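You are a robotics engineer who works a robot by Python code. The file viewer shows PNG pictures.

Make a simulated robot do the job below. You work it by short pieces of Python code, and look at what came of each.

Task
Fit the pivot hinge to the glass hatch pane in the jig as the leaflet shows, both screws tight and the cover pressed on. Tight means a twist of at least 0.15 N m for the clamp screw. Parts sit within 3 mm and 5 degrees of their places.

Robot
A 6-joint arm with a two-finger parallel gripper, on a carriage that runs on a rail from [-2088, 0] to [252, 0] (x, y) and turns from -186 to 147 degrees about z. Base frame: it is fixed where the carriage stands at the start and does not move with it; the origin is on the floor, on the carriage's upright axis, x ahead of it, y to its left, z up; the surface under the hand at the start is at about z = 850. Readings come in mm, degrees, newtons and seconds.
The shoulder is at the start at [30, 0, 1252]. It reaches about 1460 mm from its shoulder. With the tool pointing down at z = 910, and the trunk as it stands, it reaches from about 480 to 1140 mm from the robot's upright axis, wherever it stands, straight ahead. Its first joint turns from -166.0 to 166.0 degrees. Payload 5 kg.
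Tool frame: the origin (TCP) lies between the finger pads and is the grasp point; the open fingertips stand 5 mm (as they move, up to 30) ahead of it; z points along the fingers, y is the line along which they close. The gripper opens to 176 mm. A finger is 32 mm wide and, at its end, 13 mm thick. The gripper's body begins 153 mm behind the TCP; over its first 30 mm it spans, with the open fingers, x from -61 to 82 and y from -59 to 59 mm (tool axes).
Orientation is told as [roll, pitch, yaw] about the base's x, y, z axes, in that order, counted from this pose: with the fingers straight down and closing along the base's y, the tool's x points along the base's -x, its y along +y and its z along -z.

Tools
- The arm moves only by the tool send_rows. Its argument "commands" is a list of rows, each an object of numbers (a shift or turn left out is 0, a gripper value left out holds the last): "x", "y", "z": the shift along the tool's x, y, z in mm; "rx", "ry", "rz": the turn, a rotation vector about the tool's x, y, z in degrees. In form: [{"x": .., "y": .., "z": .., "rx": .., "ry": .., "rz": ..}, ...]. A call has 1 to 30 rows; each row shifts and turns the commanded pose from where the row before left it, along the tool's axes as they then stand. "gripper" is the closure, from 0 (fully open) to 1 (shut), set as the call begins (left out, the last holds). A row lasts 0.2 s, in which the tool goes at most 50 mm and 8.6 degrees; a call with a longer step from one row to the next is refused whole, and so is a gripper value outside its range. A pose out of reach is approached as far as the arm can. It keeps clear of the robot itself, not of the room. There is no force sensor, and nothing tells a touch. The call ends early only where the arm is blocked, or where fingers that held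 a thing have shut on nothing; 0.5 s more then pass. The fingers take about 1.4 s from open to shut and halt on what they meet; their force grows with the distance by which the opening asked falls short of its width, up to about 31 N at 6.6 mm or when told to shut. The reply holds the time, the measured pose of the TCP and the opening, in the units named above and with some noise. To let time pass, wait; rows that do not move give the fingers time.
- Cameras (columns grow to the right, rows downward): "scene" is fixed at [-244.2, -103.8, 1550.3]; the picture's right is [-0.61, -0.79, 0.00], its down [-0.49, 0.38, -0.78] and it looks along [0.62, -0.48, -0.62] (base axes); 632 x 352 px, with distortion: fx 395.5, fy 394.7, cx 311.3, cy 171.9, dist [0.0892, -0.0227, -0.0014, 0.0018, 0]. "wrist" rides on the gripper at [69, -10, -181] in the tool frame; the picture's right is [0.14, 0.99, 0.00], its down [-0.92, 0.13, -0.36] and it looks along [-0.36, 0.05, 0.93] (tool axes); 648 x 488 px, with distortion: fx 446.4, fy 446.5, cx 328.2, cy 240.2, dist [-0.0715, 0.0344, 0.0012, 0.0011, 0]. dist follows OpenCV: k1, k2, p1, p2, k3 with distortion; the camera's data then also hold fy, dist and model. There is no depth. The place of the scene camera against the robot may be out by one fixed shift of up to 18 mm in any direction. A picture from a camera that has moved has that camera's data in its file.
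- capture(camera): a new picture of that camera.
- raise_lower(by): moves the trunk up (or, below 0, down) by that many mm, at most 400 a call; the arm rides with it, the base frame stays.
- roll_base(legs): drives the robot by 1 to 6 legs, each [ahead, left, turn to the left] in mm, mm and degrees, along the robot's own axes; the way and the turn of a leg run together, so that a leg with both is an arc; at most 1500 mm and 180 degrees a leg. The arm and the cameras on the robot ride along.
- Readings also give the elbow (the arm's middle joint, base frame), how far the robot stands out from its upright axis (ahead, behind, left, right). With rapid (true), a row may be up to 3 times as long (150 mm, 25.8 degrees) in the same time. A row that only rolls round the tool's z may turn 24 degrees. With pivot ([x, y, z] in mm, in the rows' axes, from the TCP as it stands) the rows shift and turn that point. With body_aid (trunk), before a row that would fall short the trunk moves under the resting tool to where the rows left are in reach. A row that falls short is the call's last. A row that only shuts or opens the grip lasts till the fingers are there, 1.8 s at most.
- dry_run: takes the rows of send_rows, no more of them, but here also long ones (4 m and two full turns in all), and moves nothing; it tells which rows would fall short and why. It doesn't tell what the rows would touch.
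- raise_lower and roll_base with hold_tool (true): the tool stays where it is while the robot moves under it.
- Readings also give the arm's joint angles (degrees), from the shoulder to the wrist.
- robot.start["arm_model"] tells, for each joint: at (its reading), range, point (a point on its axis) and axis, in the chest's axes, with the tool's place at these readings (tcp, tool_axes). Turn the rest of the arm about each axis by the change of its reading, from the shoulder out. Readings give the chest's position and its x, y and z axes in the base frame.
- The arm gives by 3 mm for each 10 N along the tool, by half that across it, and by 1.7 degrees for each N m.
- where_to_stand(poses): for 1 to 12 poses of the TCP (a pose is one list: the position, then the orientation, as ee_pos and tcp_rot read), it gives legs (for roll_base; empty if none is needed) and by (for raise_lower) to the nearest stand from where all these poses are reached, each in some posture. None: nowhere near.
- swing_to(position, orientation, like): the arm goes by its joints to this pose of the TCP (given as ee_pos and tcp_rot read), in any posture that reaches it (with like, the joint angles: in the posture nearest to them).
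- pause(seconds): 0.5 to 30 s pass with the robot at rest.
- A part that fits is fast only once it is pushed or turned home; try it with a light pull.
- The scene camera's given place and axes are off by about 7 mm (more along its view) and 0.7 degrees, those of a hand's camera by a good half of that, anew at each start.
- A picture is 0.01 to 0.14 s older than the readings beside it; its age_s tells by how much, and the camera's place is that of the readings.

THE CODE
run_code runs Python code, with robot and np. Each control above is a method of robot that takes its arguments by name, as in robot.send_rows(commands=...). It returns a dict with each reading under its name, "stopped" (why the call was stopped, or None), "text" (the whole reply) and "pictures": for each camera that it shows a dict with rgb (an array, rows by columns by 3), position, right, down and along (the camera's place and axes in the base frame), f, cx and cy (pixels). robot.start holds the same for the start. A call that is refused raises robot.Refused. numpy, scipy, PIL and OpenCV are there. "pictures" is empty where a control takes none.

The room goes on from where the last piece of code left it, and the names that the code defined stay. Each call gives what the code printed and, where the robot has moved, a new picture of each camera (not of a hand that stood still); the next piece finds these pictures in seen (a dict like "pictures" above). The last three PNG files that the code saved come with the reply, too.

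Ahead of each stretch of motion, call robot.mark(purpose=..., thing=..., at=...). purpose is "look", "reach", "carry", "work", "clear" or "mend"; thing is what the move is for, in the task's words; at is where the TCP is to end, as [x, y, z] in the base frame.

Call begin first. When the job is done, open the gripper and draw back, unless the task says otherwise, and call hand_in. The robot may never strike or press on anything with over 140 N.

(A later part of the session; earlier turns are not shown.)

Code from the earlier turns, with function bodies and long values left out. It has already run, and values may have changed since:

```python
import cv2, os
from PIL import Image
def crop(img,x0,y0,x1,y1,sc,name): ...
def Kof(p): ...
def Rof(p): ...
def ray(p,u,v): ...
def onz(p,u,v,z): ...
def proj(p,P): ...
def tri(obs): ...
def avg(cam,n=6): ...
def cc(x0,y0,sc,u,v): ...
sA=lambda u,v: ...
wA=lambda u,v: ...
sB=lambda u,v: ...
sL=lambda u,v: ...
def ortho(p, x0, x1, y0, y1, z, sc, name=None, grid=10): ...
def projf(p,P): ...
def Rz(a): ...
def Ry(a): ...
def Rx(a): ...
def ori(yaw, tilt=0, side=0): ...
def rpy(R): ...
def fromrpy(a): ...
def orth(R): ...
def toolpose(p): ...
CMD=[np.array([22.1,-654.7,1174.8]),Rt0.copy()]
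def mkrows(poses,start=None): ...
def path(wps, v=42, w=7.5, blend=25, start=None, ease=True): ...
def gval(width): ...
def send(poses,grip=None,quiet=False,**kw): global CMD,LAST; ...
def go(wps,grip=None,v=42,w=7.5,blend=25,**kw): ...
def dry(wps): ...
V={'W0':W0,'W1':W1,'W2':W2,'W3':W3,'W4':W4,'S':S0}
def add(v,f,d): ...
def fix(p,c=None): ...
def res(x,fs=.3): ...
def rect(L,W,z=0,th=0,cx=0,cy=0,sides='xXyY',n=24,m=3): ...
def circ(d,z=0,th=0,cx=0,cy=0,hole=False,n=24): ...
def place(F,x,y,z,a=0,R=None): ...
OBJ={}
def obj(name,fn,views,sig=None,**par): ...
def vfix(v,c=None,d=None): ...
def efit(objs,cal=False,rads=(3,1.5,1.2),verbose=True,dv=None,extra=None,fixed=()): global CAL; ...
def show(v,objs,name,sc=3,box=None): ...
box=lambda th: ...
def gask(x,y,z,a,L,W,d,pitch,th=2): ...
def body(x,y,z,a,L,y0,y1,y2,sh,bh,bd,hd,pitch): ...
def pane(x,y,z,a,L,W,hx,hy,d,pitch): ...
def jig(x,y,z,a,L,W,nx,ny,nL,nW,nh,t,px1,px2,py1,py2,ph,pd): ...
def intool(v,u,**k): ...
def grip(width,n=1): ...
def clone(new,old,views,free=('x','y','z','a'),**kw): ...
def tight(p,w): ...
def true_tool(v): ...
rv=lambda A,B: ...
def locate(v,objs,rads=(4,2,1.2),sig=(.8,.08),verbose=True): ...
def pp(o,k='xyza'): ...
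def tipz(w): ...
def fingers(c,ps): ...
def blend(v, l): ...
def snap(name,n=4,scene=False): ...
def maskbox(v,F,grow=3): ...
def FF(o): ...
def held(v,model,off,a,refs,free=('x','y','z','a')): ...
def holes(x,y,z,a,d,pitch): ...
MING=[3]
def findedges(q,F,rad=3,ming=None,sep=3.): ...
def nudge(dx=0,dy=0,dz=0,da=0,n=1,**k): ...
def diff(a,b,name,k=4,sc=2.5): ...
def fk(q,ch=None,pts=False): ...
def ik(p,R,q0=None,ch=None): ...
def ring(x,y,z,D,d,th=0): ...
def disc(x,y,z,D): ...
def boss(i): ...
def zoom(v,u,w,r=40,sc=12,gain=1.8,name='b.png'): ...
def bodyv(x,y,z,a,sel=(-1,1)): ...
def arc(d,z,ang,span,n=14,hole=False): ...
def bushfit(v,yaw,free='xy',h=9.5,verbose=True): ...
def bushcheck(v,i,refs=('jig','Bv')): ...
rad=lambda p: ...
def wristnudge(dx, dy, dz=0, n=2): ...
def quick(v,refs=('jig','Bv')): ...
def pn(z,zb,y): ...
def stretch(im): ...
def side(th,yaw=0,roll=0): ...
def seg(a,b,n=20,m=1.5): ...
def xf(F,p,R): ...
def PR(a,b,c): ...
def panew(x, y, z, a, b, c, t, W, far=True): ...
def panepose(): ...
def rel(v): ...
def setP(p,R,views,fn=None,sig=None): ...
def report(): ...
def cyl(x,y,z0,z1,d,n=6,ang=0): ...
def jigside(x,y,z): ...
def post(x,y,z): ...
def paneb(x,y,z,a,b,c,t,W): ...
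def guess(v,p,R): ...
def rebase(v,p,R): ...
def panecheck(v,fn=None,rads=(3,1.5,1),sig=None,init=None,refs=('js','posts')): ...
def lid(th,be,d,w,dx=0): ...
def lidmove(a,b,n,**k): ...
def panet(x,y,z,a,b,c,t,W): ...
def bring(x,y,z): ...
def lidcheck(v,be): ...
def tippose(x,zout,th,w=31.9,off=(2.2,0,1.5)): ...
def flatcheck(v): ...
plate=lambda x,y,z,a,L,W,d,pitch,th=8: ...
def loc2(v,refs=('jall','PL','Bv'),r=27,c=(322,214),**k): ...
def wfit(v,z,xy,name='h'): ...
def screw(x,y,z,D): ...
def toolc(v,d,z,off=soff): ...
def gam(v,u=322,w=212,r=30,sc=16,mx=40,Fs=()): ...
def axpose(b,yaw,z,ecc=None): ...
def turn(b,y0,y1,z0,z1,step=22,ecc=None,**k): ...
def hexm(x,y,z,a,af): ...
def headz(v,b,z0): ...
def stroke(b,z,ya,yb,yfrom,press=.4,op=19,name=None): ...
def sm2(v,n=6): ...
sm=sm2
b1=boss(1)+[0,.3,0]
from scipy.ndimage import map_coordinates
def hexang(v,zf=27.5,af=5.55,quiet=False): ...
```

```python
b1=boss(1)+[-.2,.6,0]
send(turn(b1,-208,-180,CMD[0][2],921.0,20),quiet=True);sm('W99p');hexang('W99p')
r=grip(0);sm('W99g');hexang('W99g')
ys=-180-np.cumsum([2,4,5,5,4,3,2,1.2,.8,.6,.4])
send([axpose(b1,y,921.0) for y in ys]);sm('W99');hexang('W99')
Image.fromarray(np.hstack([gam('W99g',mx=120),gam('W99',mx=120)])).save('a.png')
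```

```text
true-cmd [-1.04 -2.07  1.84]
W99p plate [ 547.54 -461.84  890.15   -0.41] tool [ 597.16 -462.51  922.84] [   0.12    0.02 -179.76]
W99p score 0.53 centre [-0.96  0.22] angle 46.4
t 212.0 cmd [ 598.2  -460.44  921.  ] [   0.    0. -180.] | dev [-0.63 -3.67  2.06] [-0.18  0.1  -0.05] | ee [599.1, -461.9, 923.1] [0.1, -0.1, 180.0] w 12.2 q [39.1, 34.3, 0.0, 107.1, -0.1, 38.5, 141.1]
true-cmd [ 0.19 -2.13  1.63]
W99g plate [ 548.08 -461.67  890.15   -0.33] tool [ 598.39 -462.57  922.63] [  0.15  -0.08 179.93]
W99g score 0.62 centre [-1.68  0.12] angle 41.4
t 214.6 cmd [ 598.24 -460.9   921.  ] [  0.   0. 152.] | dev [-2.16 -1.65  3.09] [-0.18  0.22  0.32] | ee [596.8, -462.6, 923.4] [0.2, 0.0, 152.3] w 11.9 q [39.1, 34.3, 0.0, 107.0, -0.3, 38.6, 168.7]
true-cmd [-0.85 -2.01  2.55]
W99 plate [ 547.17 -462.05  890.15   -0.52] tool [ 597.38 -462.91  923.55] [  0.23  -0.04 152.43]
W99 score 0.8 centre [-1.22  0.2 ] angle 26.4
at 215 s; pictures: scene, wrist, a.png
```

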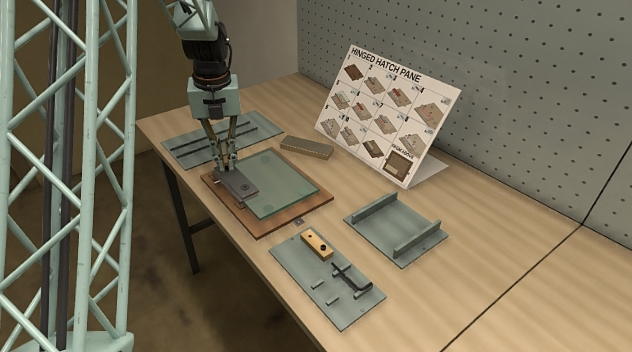

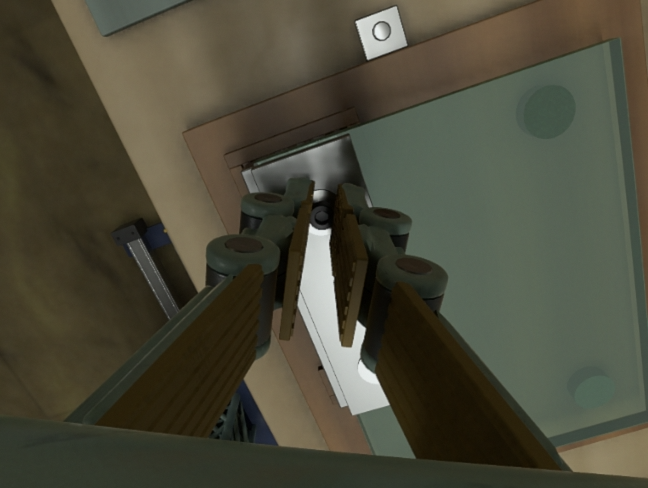

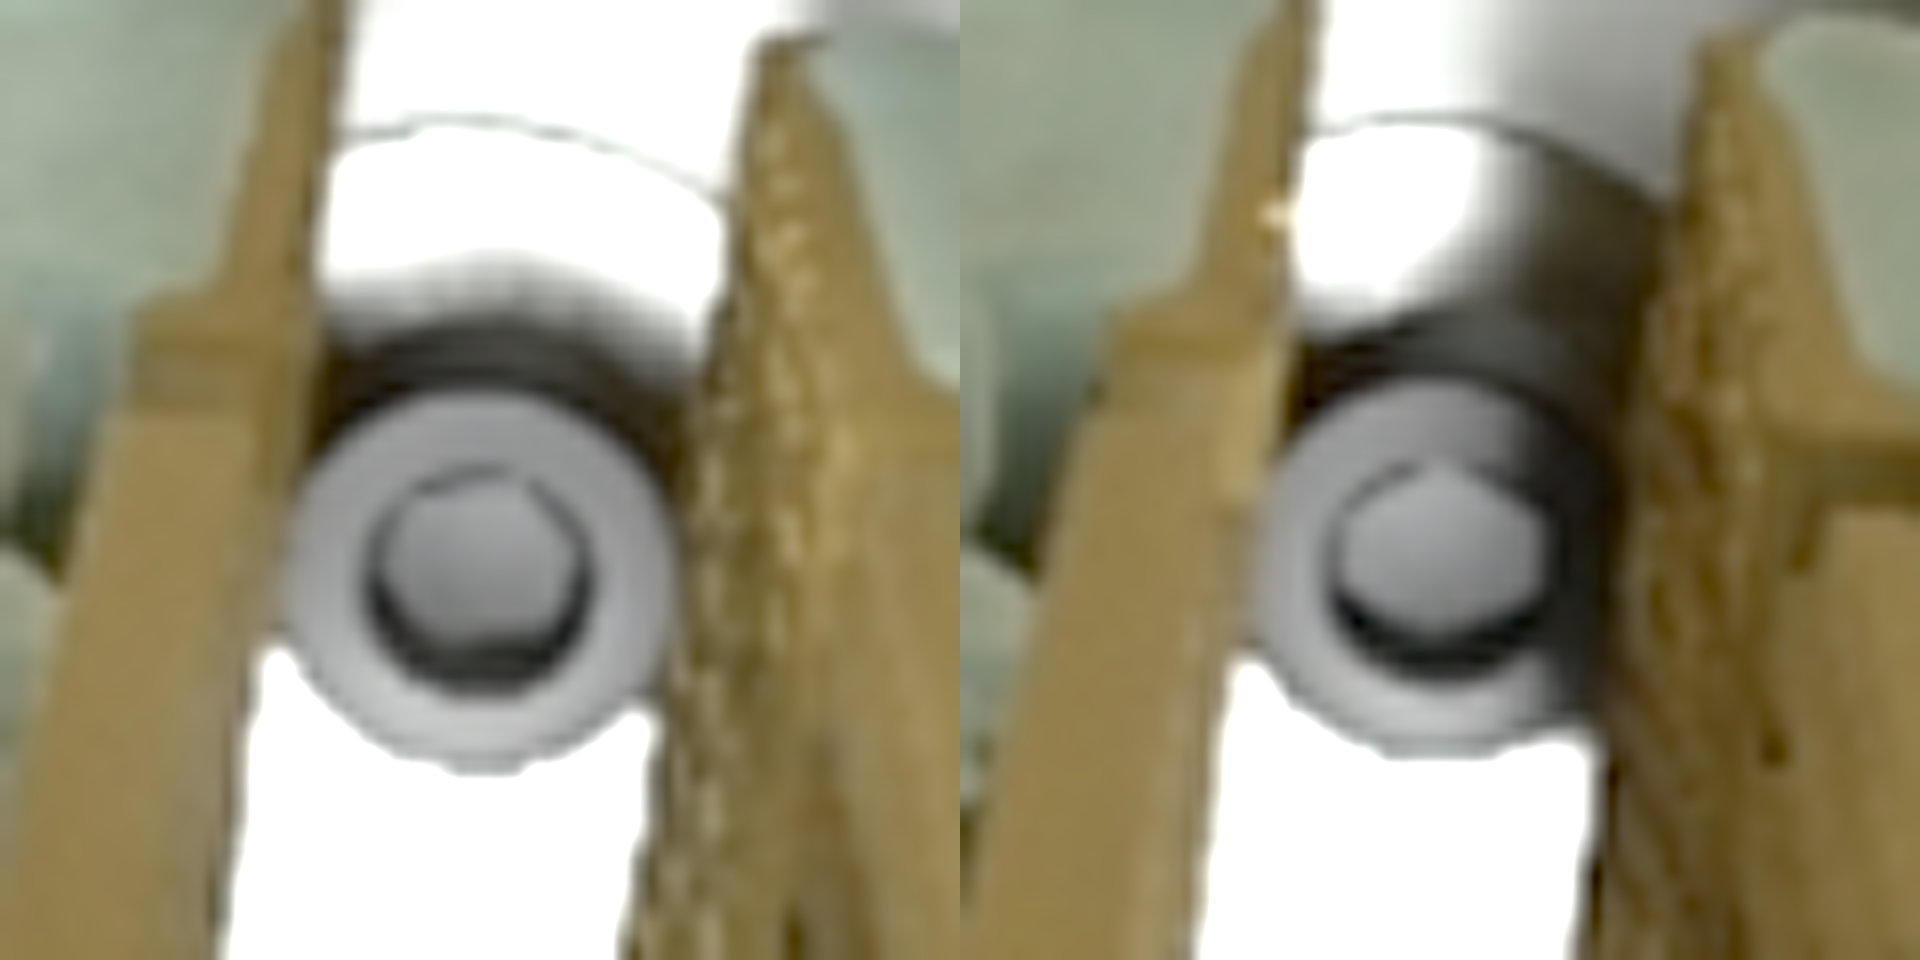

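```python
send([(CMD[0].copy(),CMD[1].copy())],grip=gval(18));sm('W100o');hexang('W100o')
Image.fromarray(np.hstack([gam('W98o',mx=120),gam('W100o',mx=120)])).save('a.png');diff('W99','W100o','b.png')
```

```text
t 215.3 cmd [ 598.24 -460.9   921.  ] [  0.   0. 152.] | dev [-2.52 -1.91  0.96] [-0.06  0.07 -0.07] | ee [598.1, -461.8, 922.2] [0.0, 0.0, 151.8] w 17.4 q [39.2, 34.4, 0.0, 107.1, 0.0, 38.5, 168.9]
true-cmd [-0.8  -1.59  1.18]
W100o plate [ 546.97 -461.12  890.15   -0.48] tool [ 597.44 -462.48  922.18] [  0.05  -0.01 151.93]
W100o score 0.57 centre [-1.82  0.72] angle 23.1
at 215 s; pictures: scene, wrist, a.png, b.png
```

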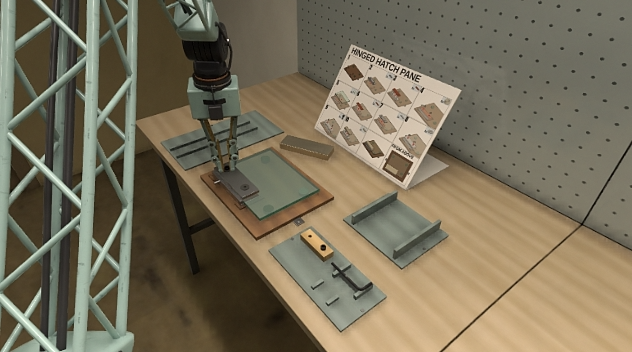

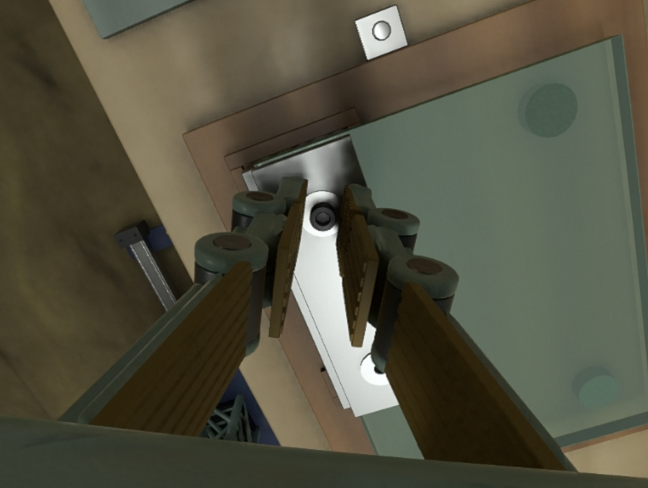

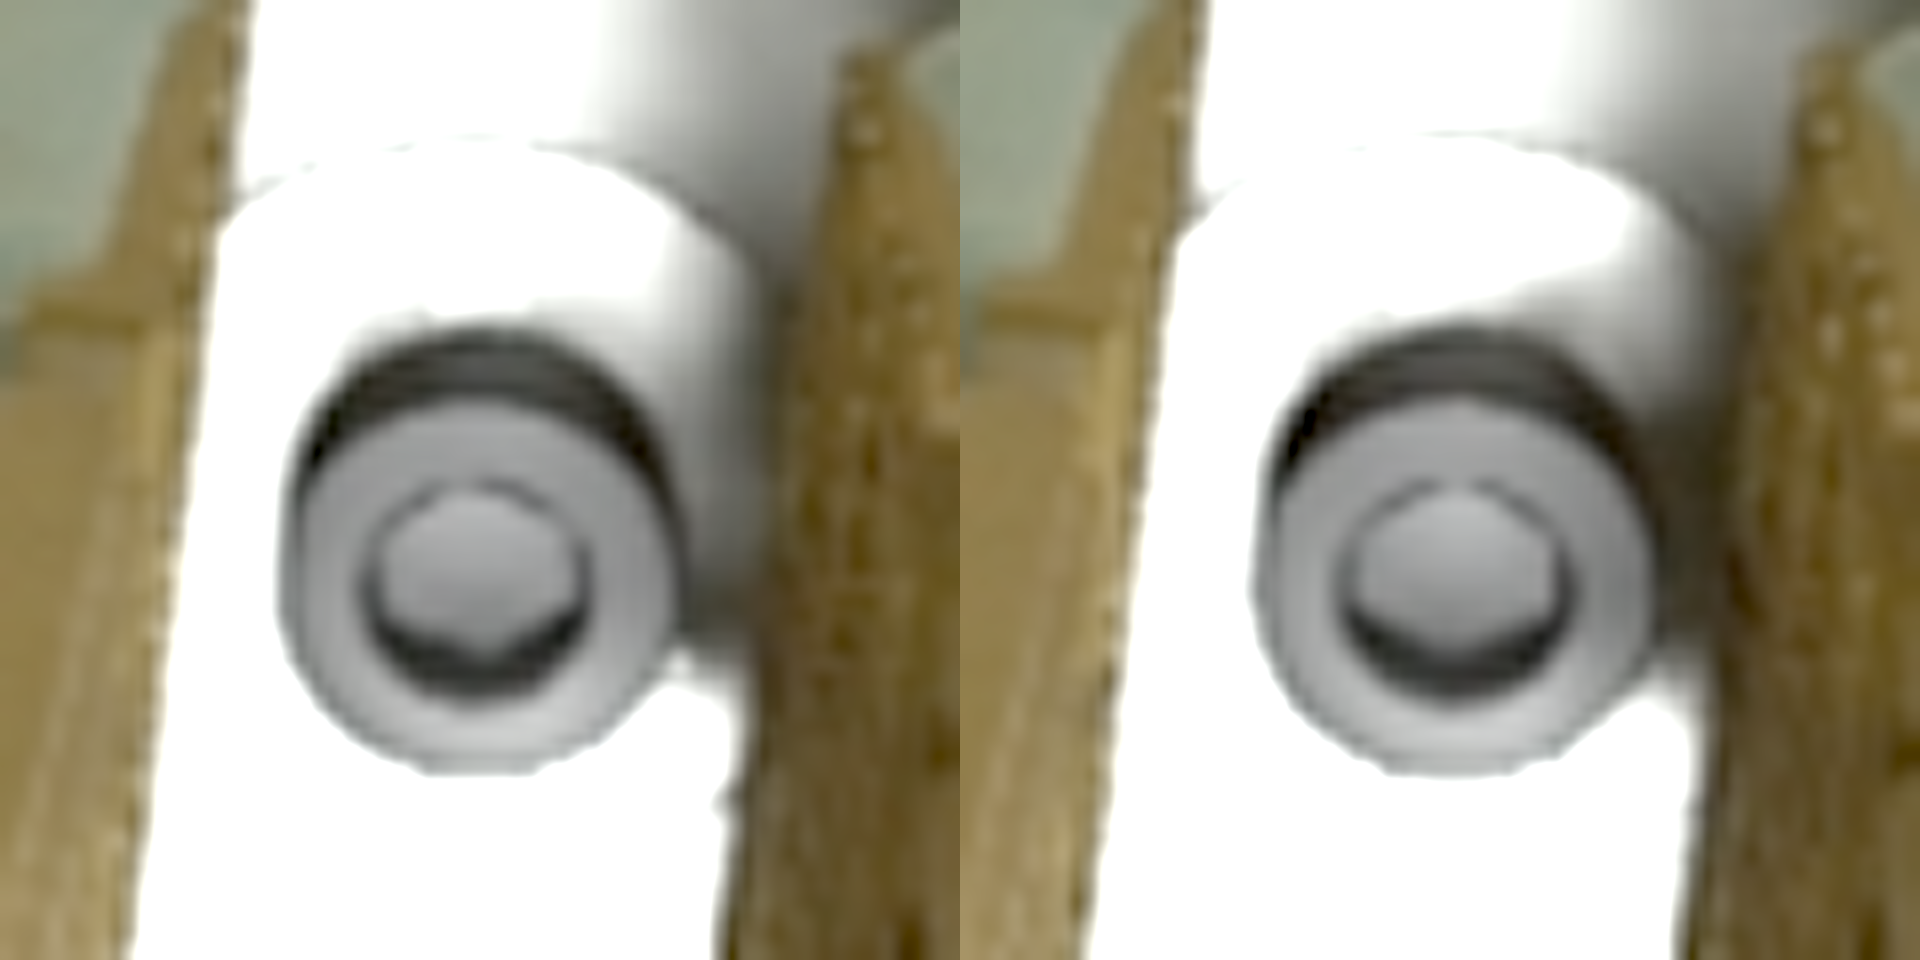

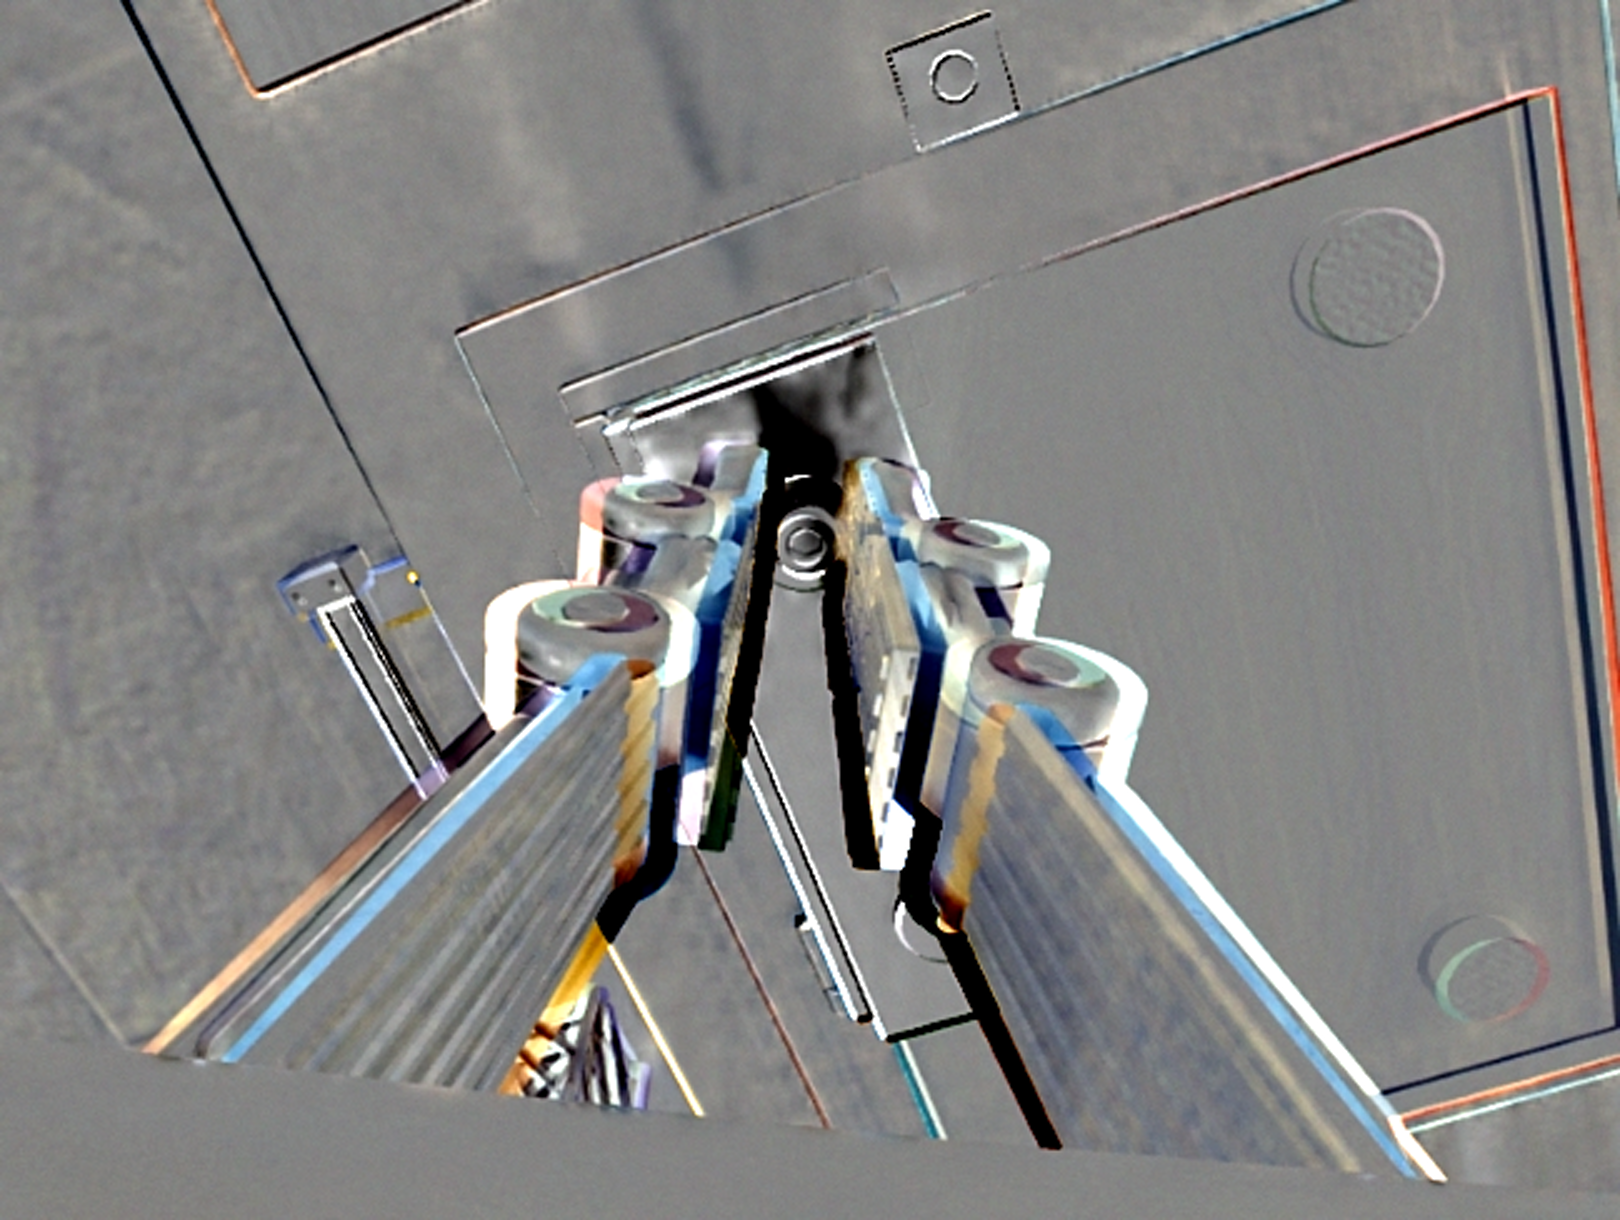

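```python
robot.mark(purpose='reach',thing='second screw',at=[212.2,-502.2,902])
wps=[((598,-461,940),ori(-208)),((570,-464,956),ori(-192)),((400,-482,954),ori(-100)),((230,-500,946),ori(-6)),((212.7,-501.9,916),ori(0))]
ps=path(wps,42,22,10);print(len(ps),robot.dry_run(commands=mkrows(ps))['text'])
try: send(ps,grip=gval(21))
except robot.Refused as e:
    print('refused',e);go(wps,w=8.3,blend=10,grip=gval(21))
snap('W101');locate('W101',['blk','tray1','s1']);p,R=true_tool('W101');print('true-cmd',p-CMD[0],'screw in tool',R.T@(pp('s1','xyz')-p))
```

```text
13 every row is in reach
refused row 2 steps farther than a row can; nothing moved
t 221.4 cmd [ 212.7 -501.9  916. ] [0. 0. 0.] | dev [ 0.73 -1.33  0.84] [ 0.19 -0.57 -0.09] | ee [211.1, -503.3, 917.4] [0.1, -0.6, 0.0] w 20.6 q [70.5, 23.8, 0.0, 132.2, 1.3, 24.1, -71.6]
locate W101 [-0.33 -0.23 -0.78 -0.   -0.05 -0.05] {'blk': (54, 0.1), 'tray1': (39, 0.1), 's1': (26, 0.43)} tool [ 212.11 -503.57  916.4 ] [ 0.16 -0.63 -0.11]
true-cmd [-0.59 -1.67  0.4 ] screw in tool [ 0.3   1.25 36.44]
at 221 s; pictures: scene, wrist
```

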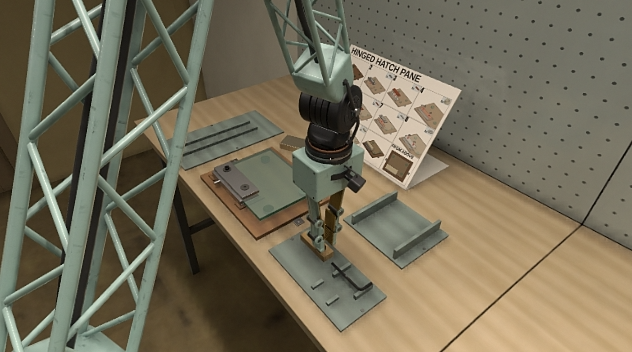

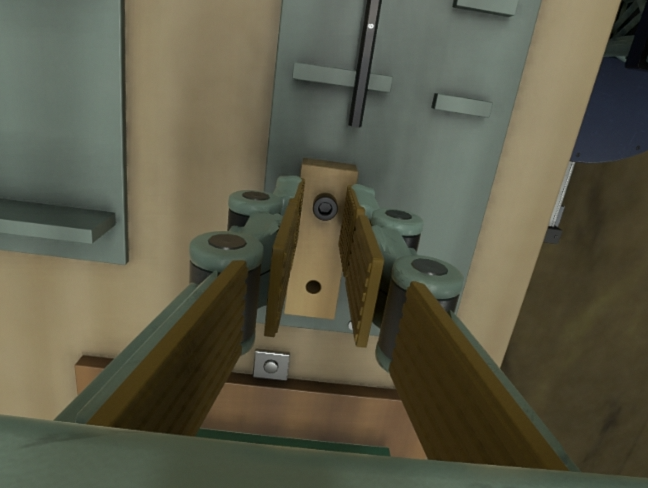

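```python
go([((212.6,-501.1,901.8),None)])
snap('W102');locate('W102',['blk','tray1','s1']);p,R=true_tool('W102');e=R.T@(pp('s1','xyz')-p);print('true-cmd',p-CMD[0],'screw in tool',e)
if abs(e[0])<1 and abs(e[1])<1.2 and e[2]<23.6:
    r=grip(4)
    snap('W103');locate('W103',['blk','tray1']);p,R=true_tool('W103');print('screw in tool',R.T@(pp('s1','xyz')-p));hexang('W103')
    Image.fromarray(np.hstack([gam('W82',mx=120),gam('W103',mx=120)])).save('a.png')
```

```text
t 222.0 cmd [ 212.6 -501.1  901.8] [0. 0. 0.] | dev [ 0.14 -1.51  1.28] [ 0.07 -0.38 -0.18] | ee [210.7, -502.8, 902.0] [0.0, -0.3, -0.2] w 20.6 q [70.3, 25.0, 0.0, 132.9, 0.8, 22.0, -70.9]
locate W102 [-0.23  0.79  0.07  0.03 -0.08  0.01] {'blk': (54, 0.11), 'tray1': (41, 0.09), 's1': (26, 0.3)} tool [ 211.75 -501.8   902.71] [ 0.08 -0.44 -0.18]
true-cmd [-0.85 -0.7   0.91] screw in tool [-0.29 -0.45 22.75]
t 222.7 cmd [ 212.6 -501.1  901.8] [0. 0. 0.] | dev [-0.76 -1.9   1.63] [-0.01 -0.19 -0.21] | ee [210.7, -503.2, 901.9] [0.0, -0.1, -0.2] w 13.4 q [70.2, 25.0, 0.0, 132.8, 0.3, 22.1, -70.4]
locate W103 [ 0.37  0.46 -0.84 -0.01 -0.06 -0.01] {'blk': (39, 0.11), 'tray1': (38, 0.08)} tool [ 211.83 -502.69  901.9 ] [-0.02 -0.22 -0.21]
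screw in tool [-0.3   0.48 21.94]
W103 score 0.9 centre [-1.53  0.06] angle 56.9
at 223 s; pictures: scene, wrist, a.png
```

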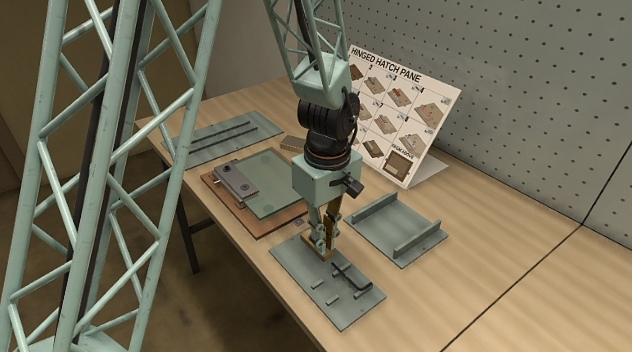

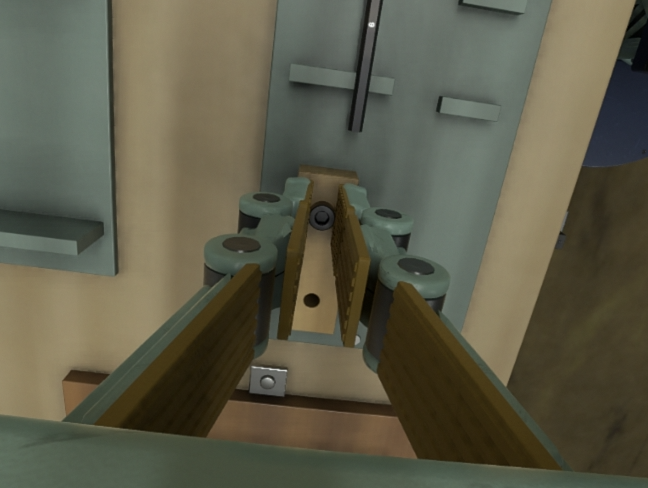

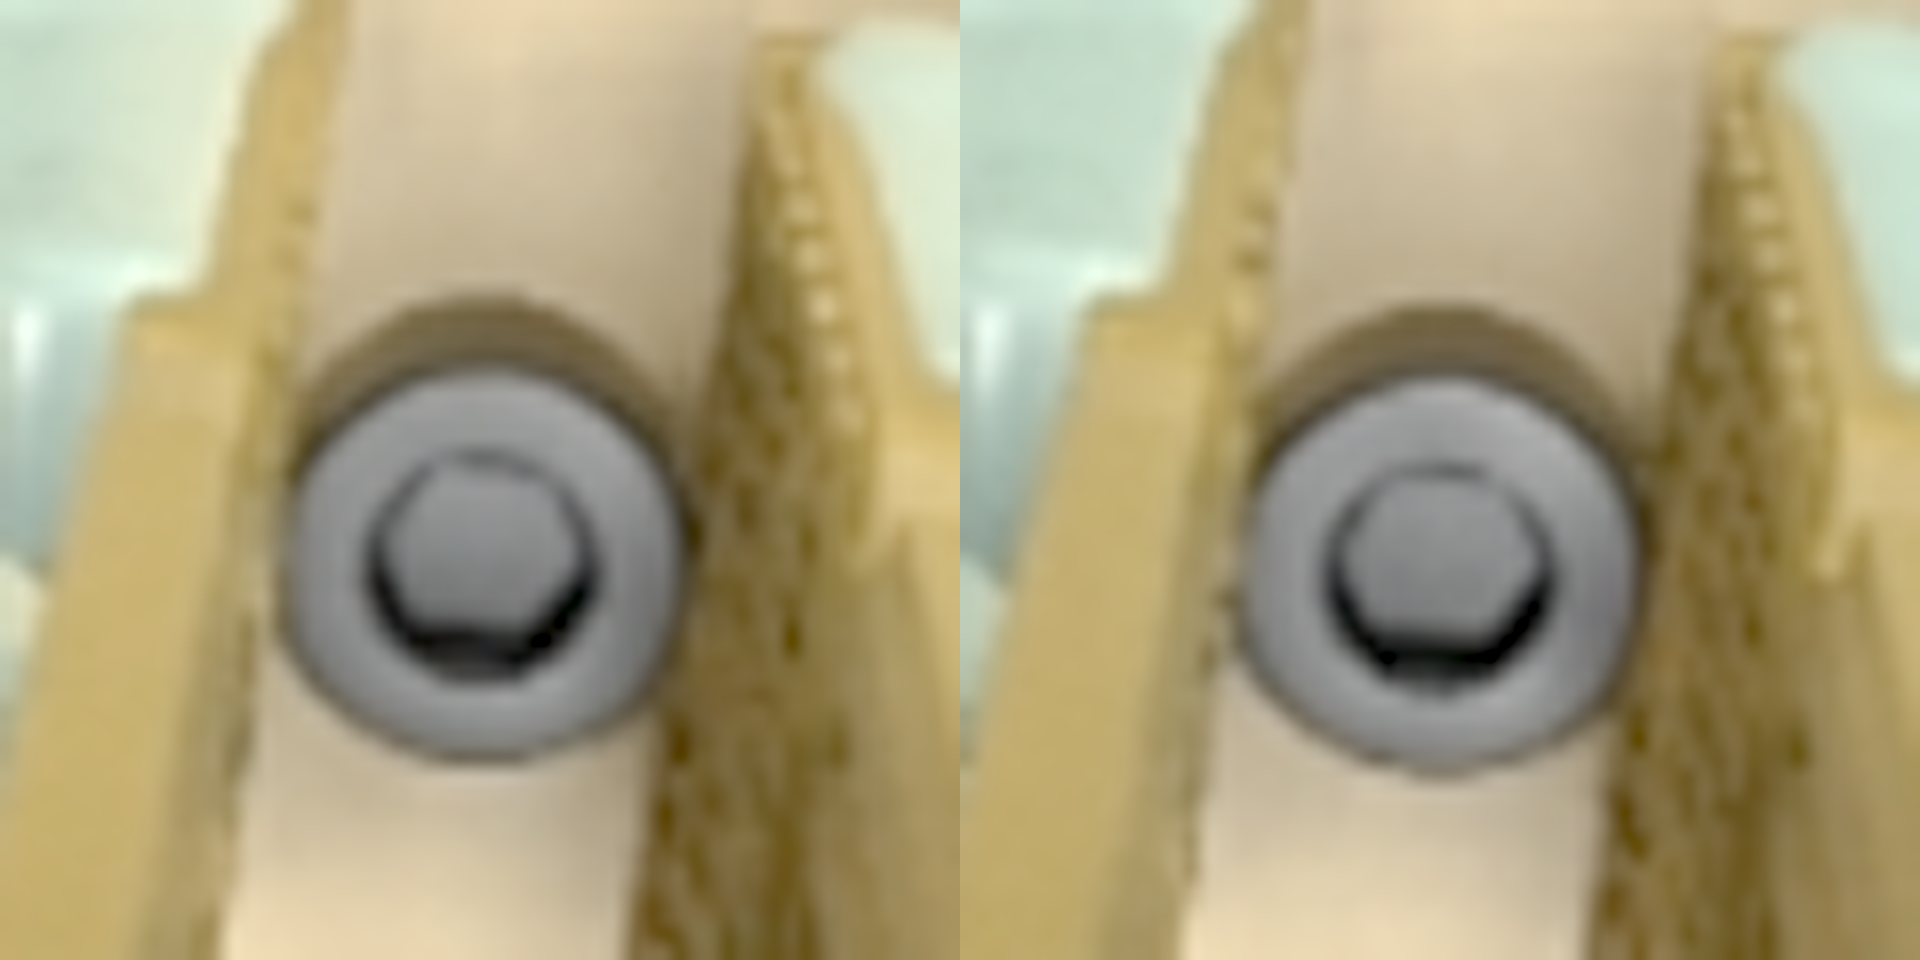

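```python
robot.mark(purpose='carry',thing='second screw',at=[496.7,-461.3,928])
p0=CMD[0].copy()
ps=[(p0+[0,0,d],ori(0)) for d in (3,10,20)]
ps+=path([((218,-501,945),ori(8)),((255,-496,962),ori(20)),((482,-463,960),ori(86)),((497.8,-461.8,937.5),ori(90))],42,8.2,10,start=ps[-1])
send(ps)
soff=np.array([-.3,0,22.3])
sm('W104',n=8)
clone('PLo','PLo',['W104'],free=('x','y','a'));efit(['PLo'])
def whole(v,xy):
    obj('t',lambda x,y,z,D:place([circ(D,0,0,n=144)[[i for i in range(144) if 99<=i<=117]]],x,y,z),[v],sig=dict(z=0,D=0),x=xy[0],y=xy[1],z=892.8,D=24.05);m=V[v]['mask'];V[v]['mask']=m*0;MING[0]=1.5;efit(['t'],rads=(2,1.2));MING[0]=3;V[v]['mask']=m
def tipv(v):
    p,R=true_tool(v);t=p+R@(soff+[0,0,19.5]);pl=pp('PLo');print('tip',t,'plate hole',pl[:3]+Rz(pl[3])@[-50,0,0],'WA',pp('WA','xyz'))
    Image.fromarray(np.hstack([gam(v,mx=70),gam(v,mx=70,Fs=[toolc(v,13,22.7,soff),toolc(v,13,30.3,soff),toolc(v,8,41.8,soff),FF('WA')])])).save('a.png')
tipv('W104')
```

```text
t 226.5 cmd [ 497.8 -461.8  937.5] [ 0.  0. 90.] | dev [-0.94 -2.04  1.8 ] [ 0.1  -0.14 -0.17] | ee [497.4, -464.4, 938.2] [-0.2, 0.0, 89.9] w 13.4 q [44.9, 28.8, 0.0, 116.3, 0.4, 34.9, -135.0]
true-cmd [-0.61 -2.12  1.64]
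W104 plate [ 547.2  -461.73  890.15   -0.47] tool [ 497.19 -463.92  939.14] [-0.11 -0.07 89.8 ]
PLo {'x': 547.2, 'y': -461.73, 'z': 890.15, 'a': -0.47, 'L': 163.07, 'W': 51.18} {'W104': (80, 0.07)}
tip [ 497.27 -463.57  897.34] plate hole [ 497.2  -461.32  890.15] WA [ 496.79 -461.23  892.8 ]
at 226 s; pictures: scene, wrist, a.png
```

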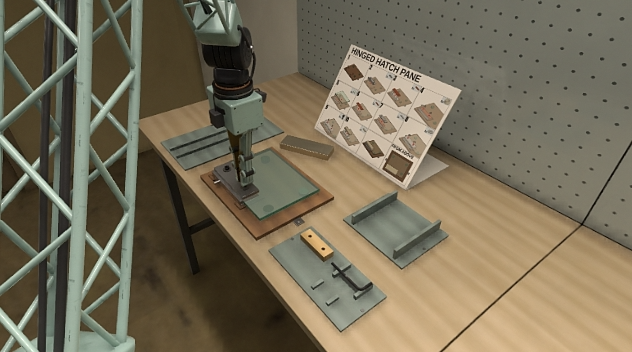

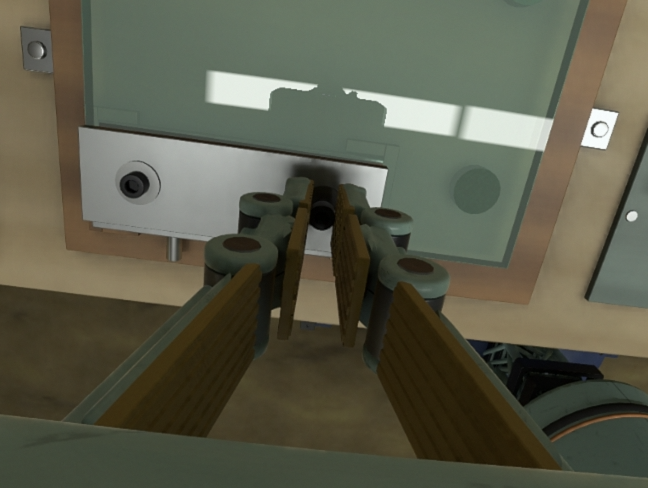

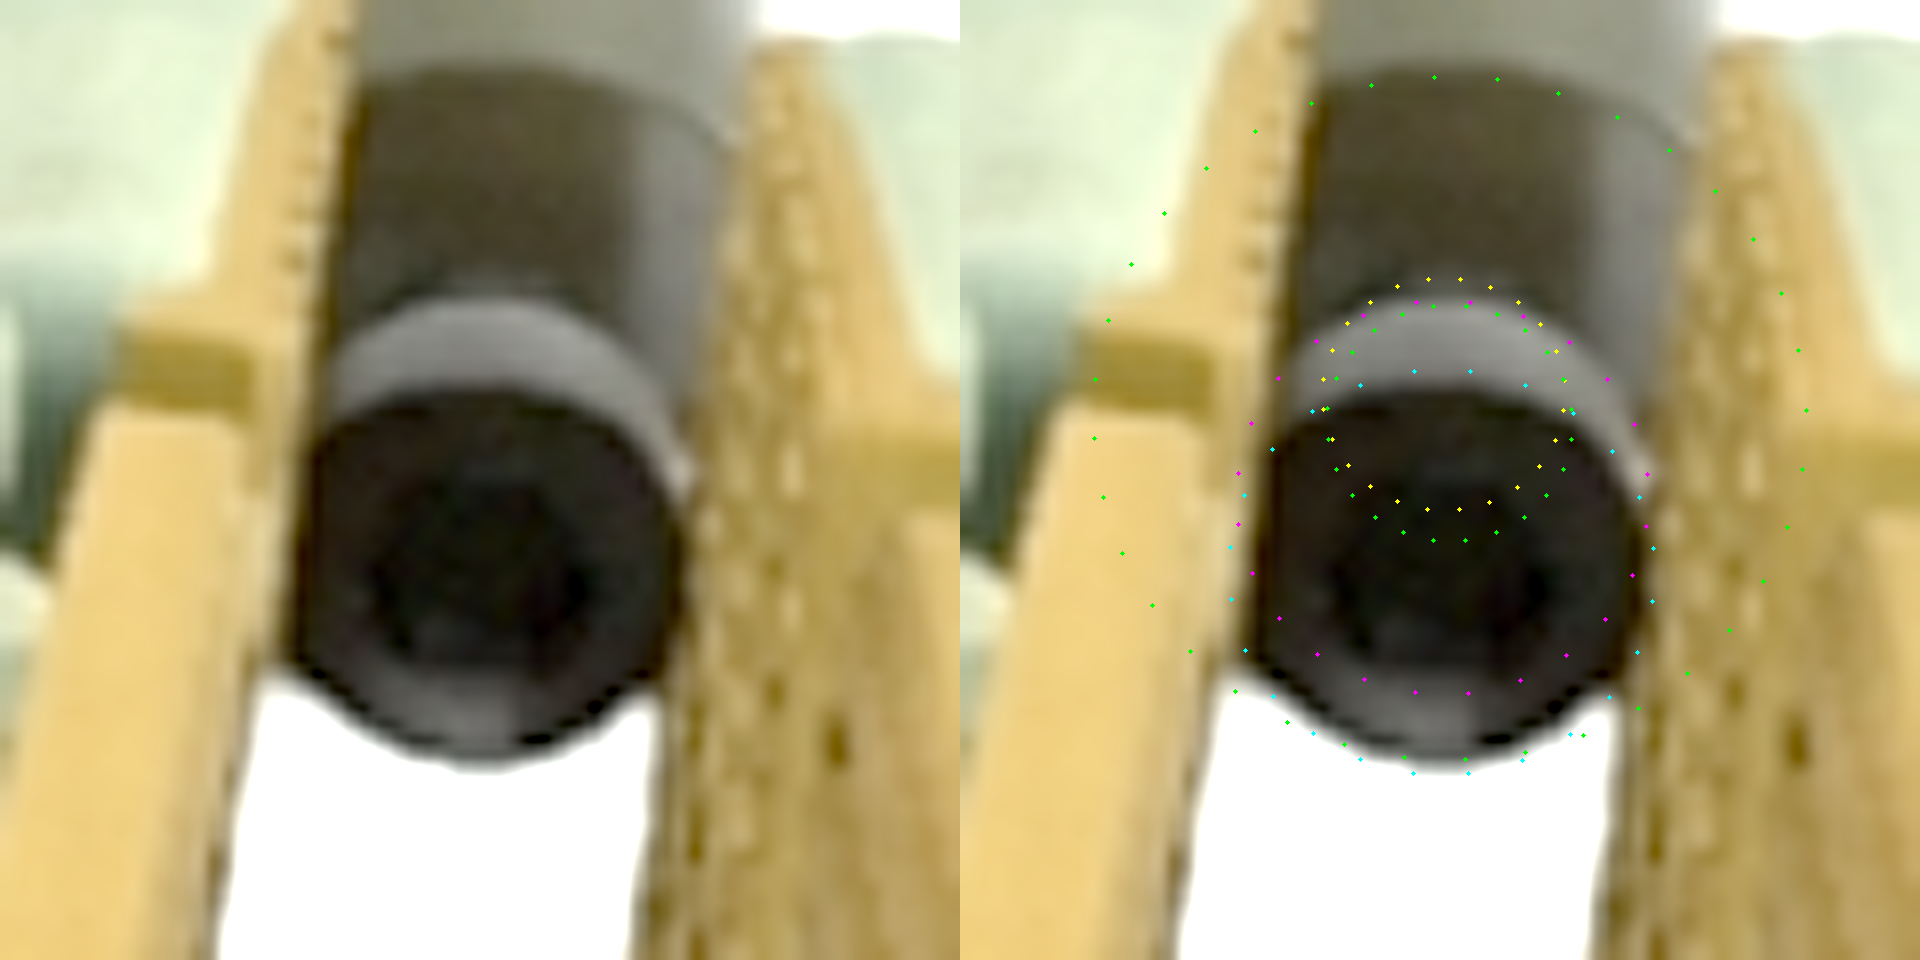

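```python
obj('sc1',screw,['W104'],sig=dict(z=.3,D=.1),x=597,y=-462,z=900.6,D=12.7);efit(['sc1'])
clone('WB','WB',['W104'],free=('x','y'),x=597,y=-462);efit(['WB'])
for v in ['W100o','W98o']:
    m=V[v]['mask'];V[v]['mask']=cv2.erode(m,np.ones((13,13),np.uint8));clone('t','WA',[v],free=('x','y'),x=497.2,y=-461.4);efit(['t']);V[v]['mask']=m
Image.fromarray(np.hstack([cv2.resize(show('W104',['sc1','WB'],None,12),(900,900)),cv2.resize(show('W98o',['t'],None,12),(900,900))])).save('b.png')
OBJ['WA']['par'].update(x=497.25,y=-461.42)
nudge(-.05,2.0,-3.9,n=2)
sm('W105');tipv('W105')
```

```text
sc1 {'x': 596.69, 'y': -462.49, 'z': 900.57, 'D': 12.64} {'W104': (28, 0.12)}
WB {'x': 596.81, 'y': -462.1, 'z': 892.8, 'D': 24.05, 'd': 8.29} {'W104': (53, 0.24)}
t {'x': 495.86, 'y': -461.51, 'z': 892.8, 'D': 24.05, 'd': 8.29} {'W100o': (2, 0.0)}
t {'x': 496.63, 'y': -461.77, 'z': 892.8, 'D': 24.05, 'd': 8.29} {'W98o': (5, 0.04)}
t 227.3 cmd [ 497.75 -459.8   933.6 ] [ 0.  0. 90.] | dev [-0.26 -1.71  1.34] [ 0.14 -0.21 -0.26] | ee [497.4, -462.9, 935.7] [-0.2, 0.0, 89.8] w 13.4 q [44.8, 29.0, 0.0, 116.7, 0.4, 34.2, -134.8]
true-cmd [-0.22 -1.81  1.58]
W105 plate [ 546.98 -461.82  890.15   -0.5 ] tool [ 497.53 -461.61  935.18] [-0.19 -0.09 89.72]
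tip [ 497.66 -461.25  893.38] plate hole [ 497.2  -461.32  890.15] WA [ 497.25 -461.42  892.8 ]
at 227 s; pictures: scene, wrist, b.png, a.png
```

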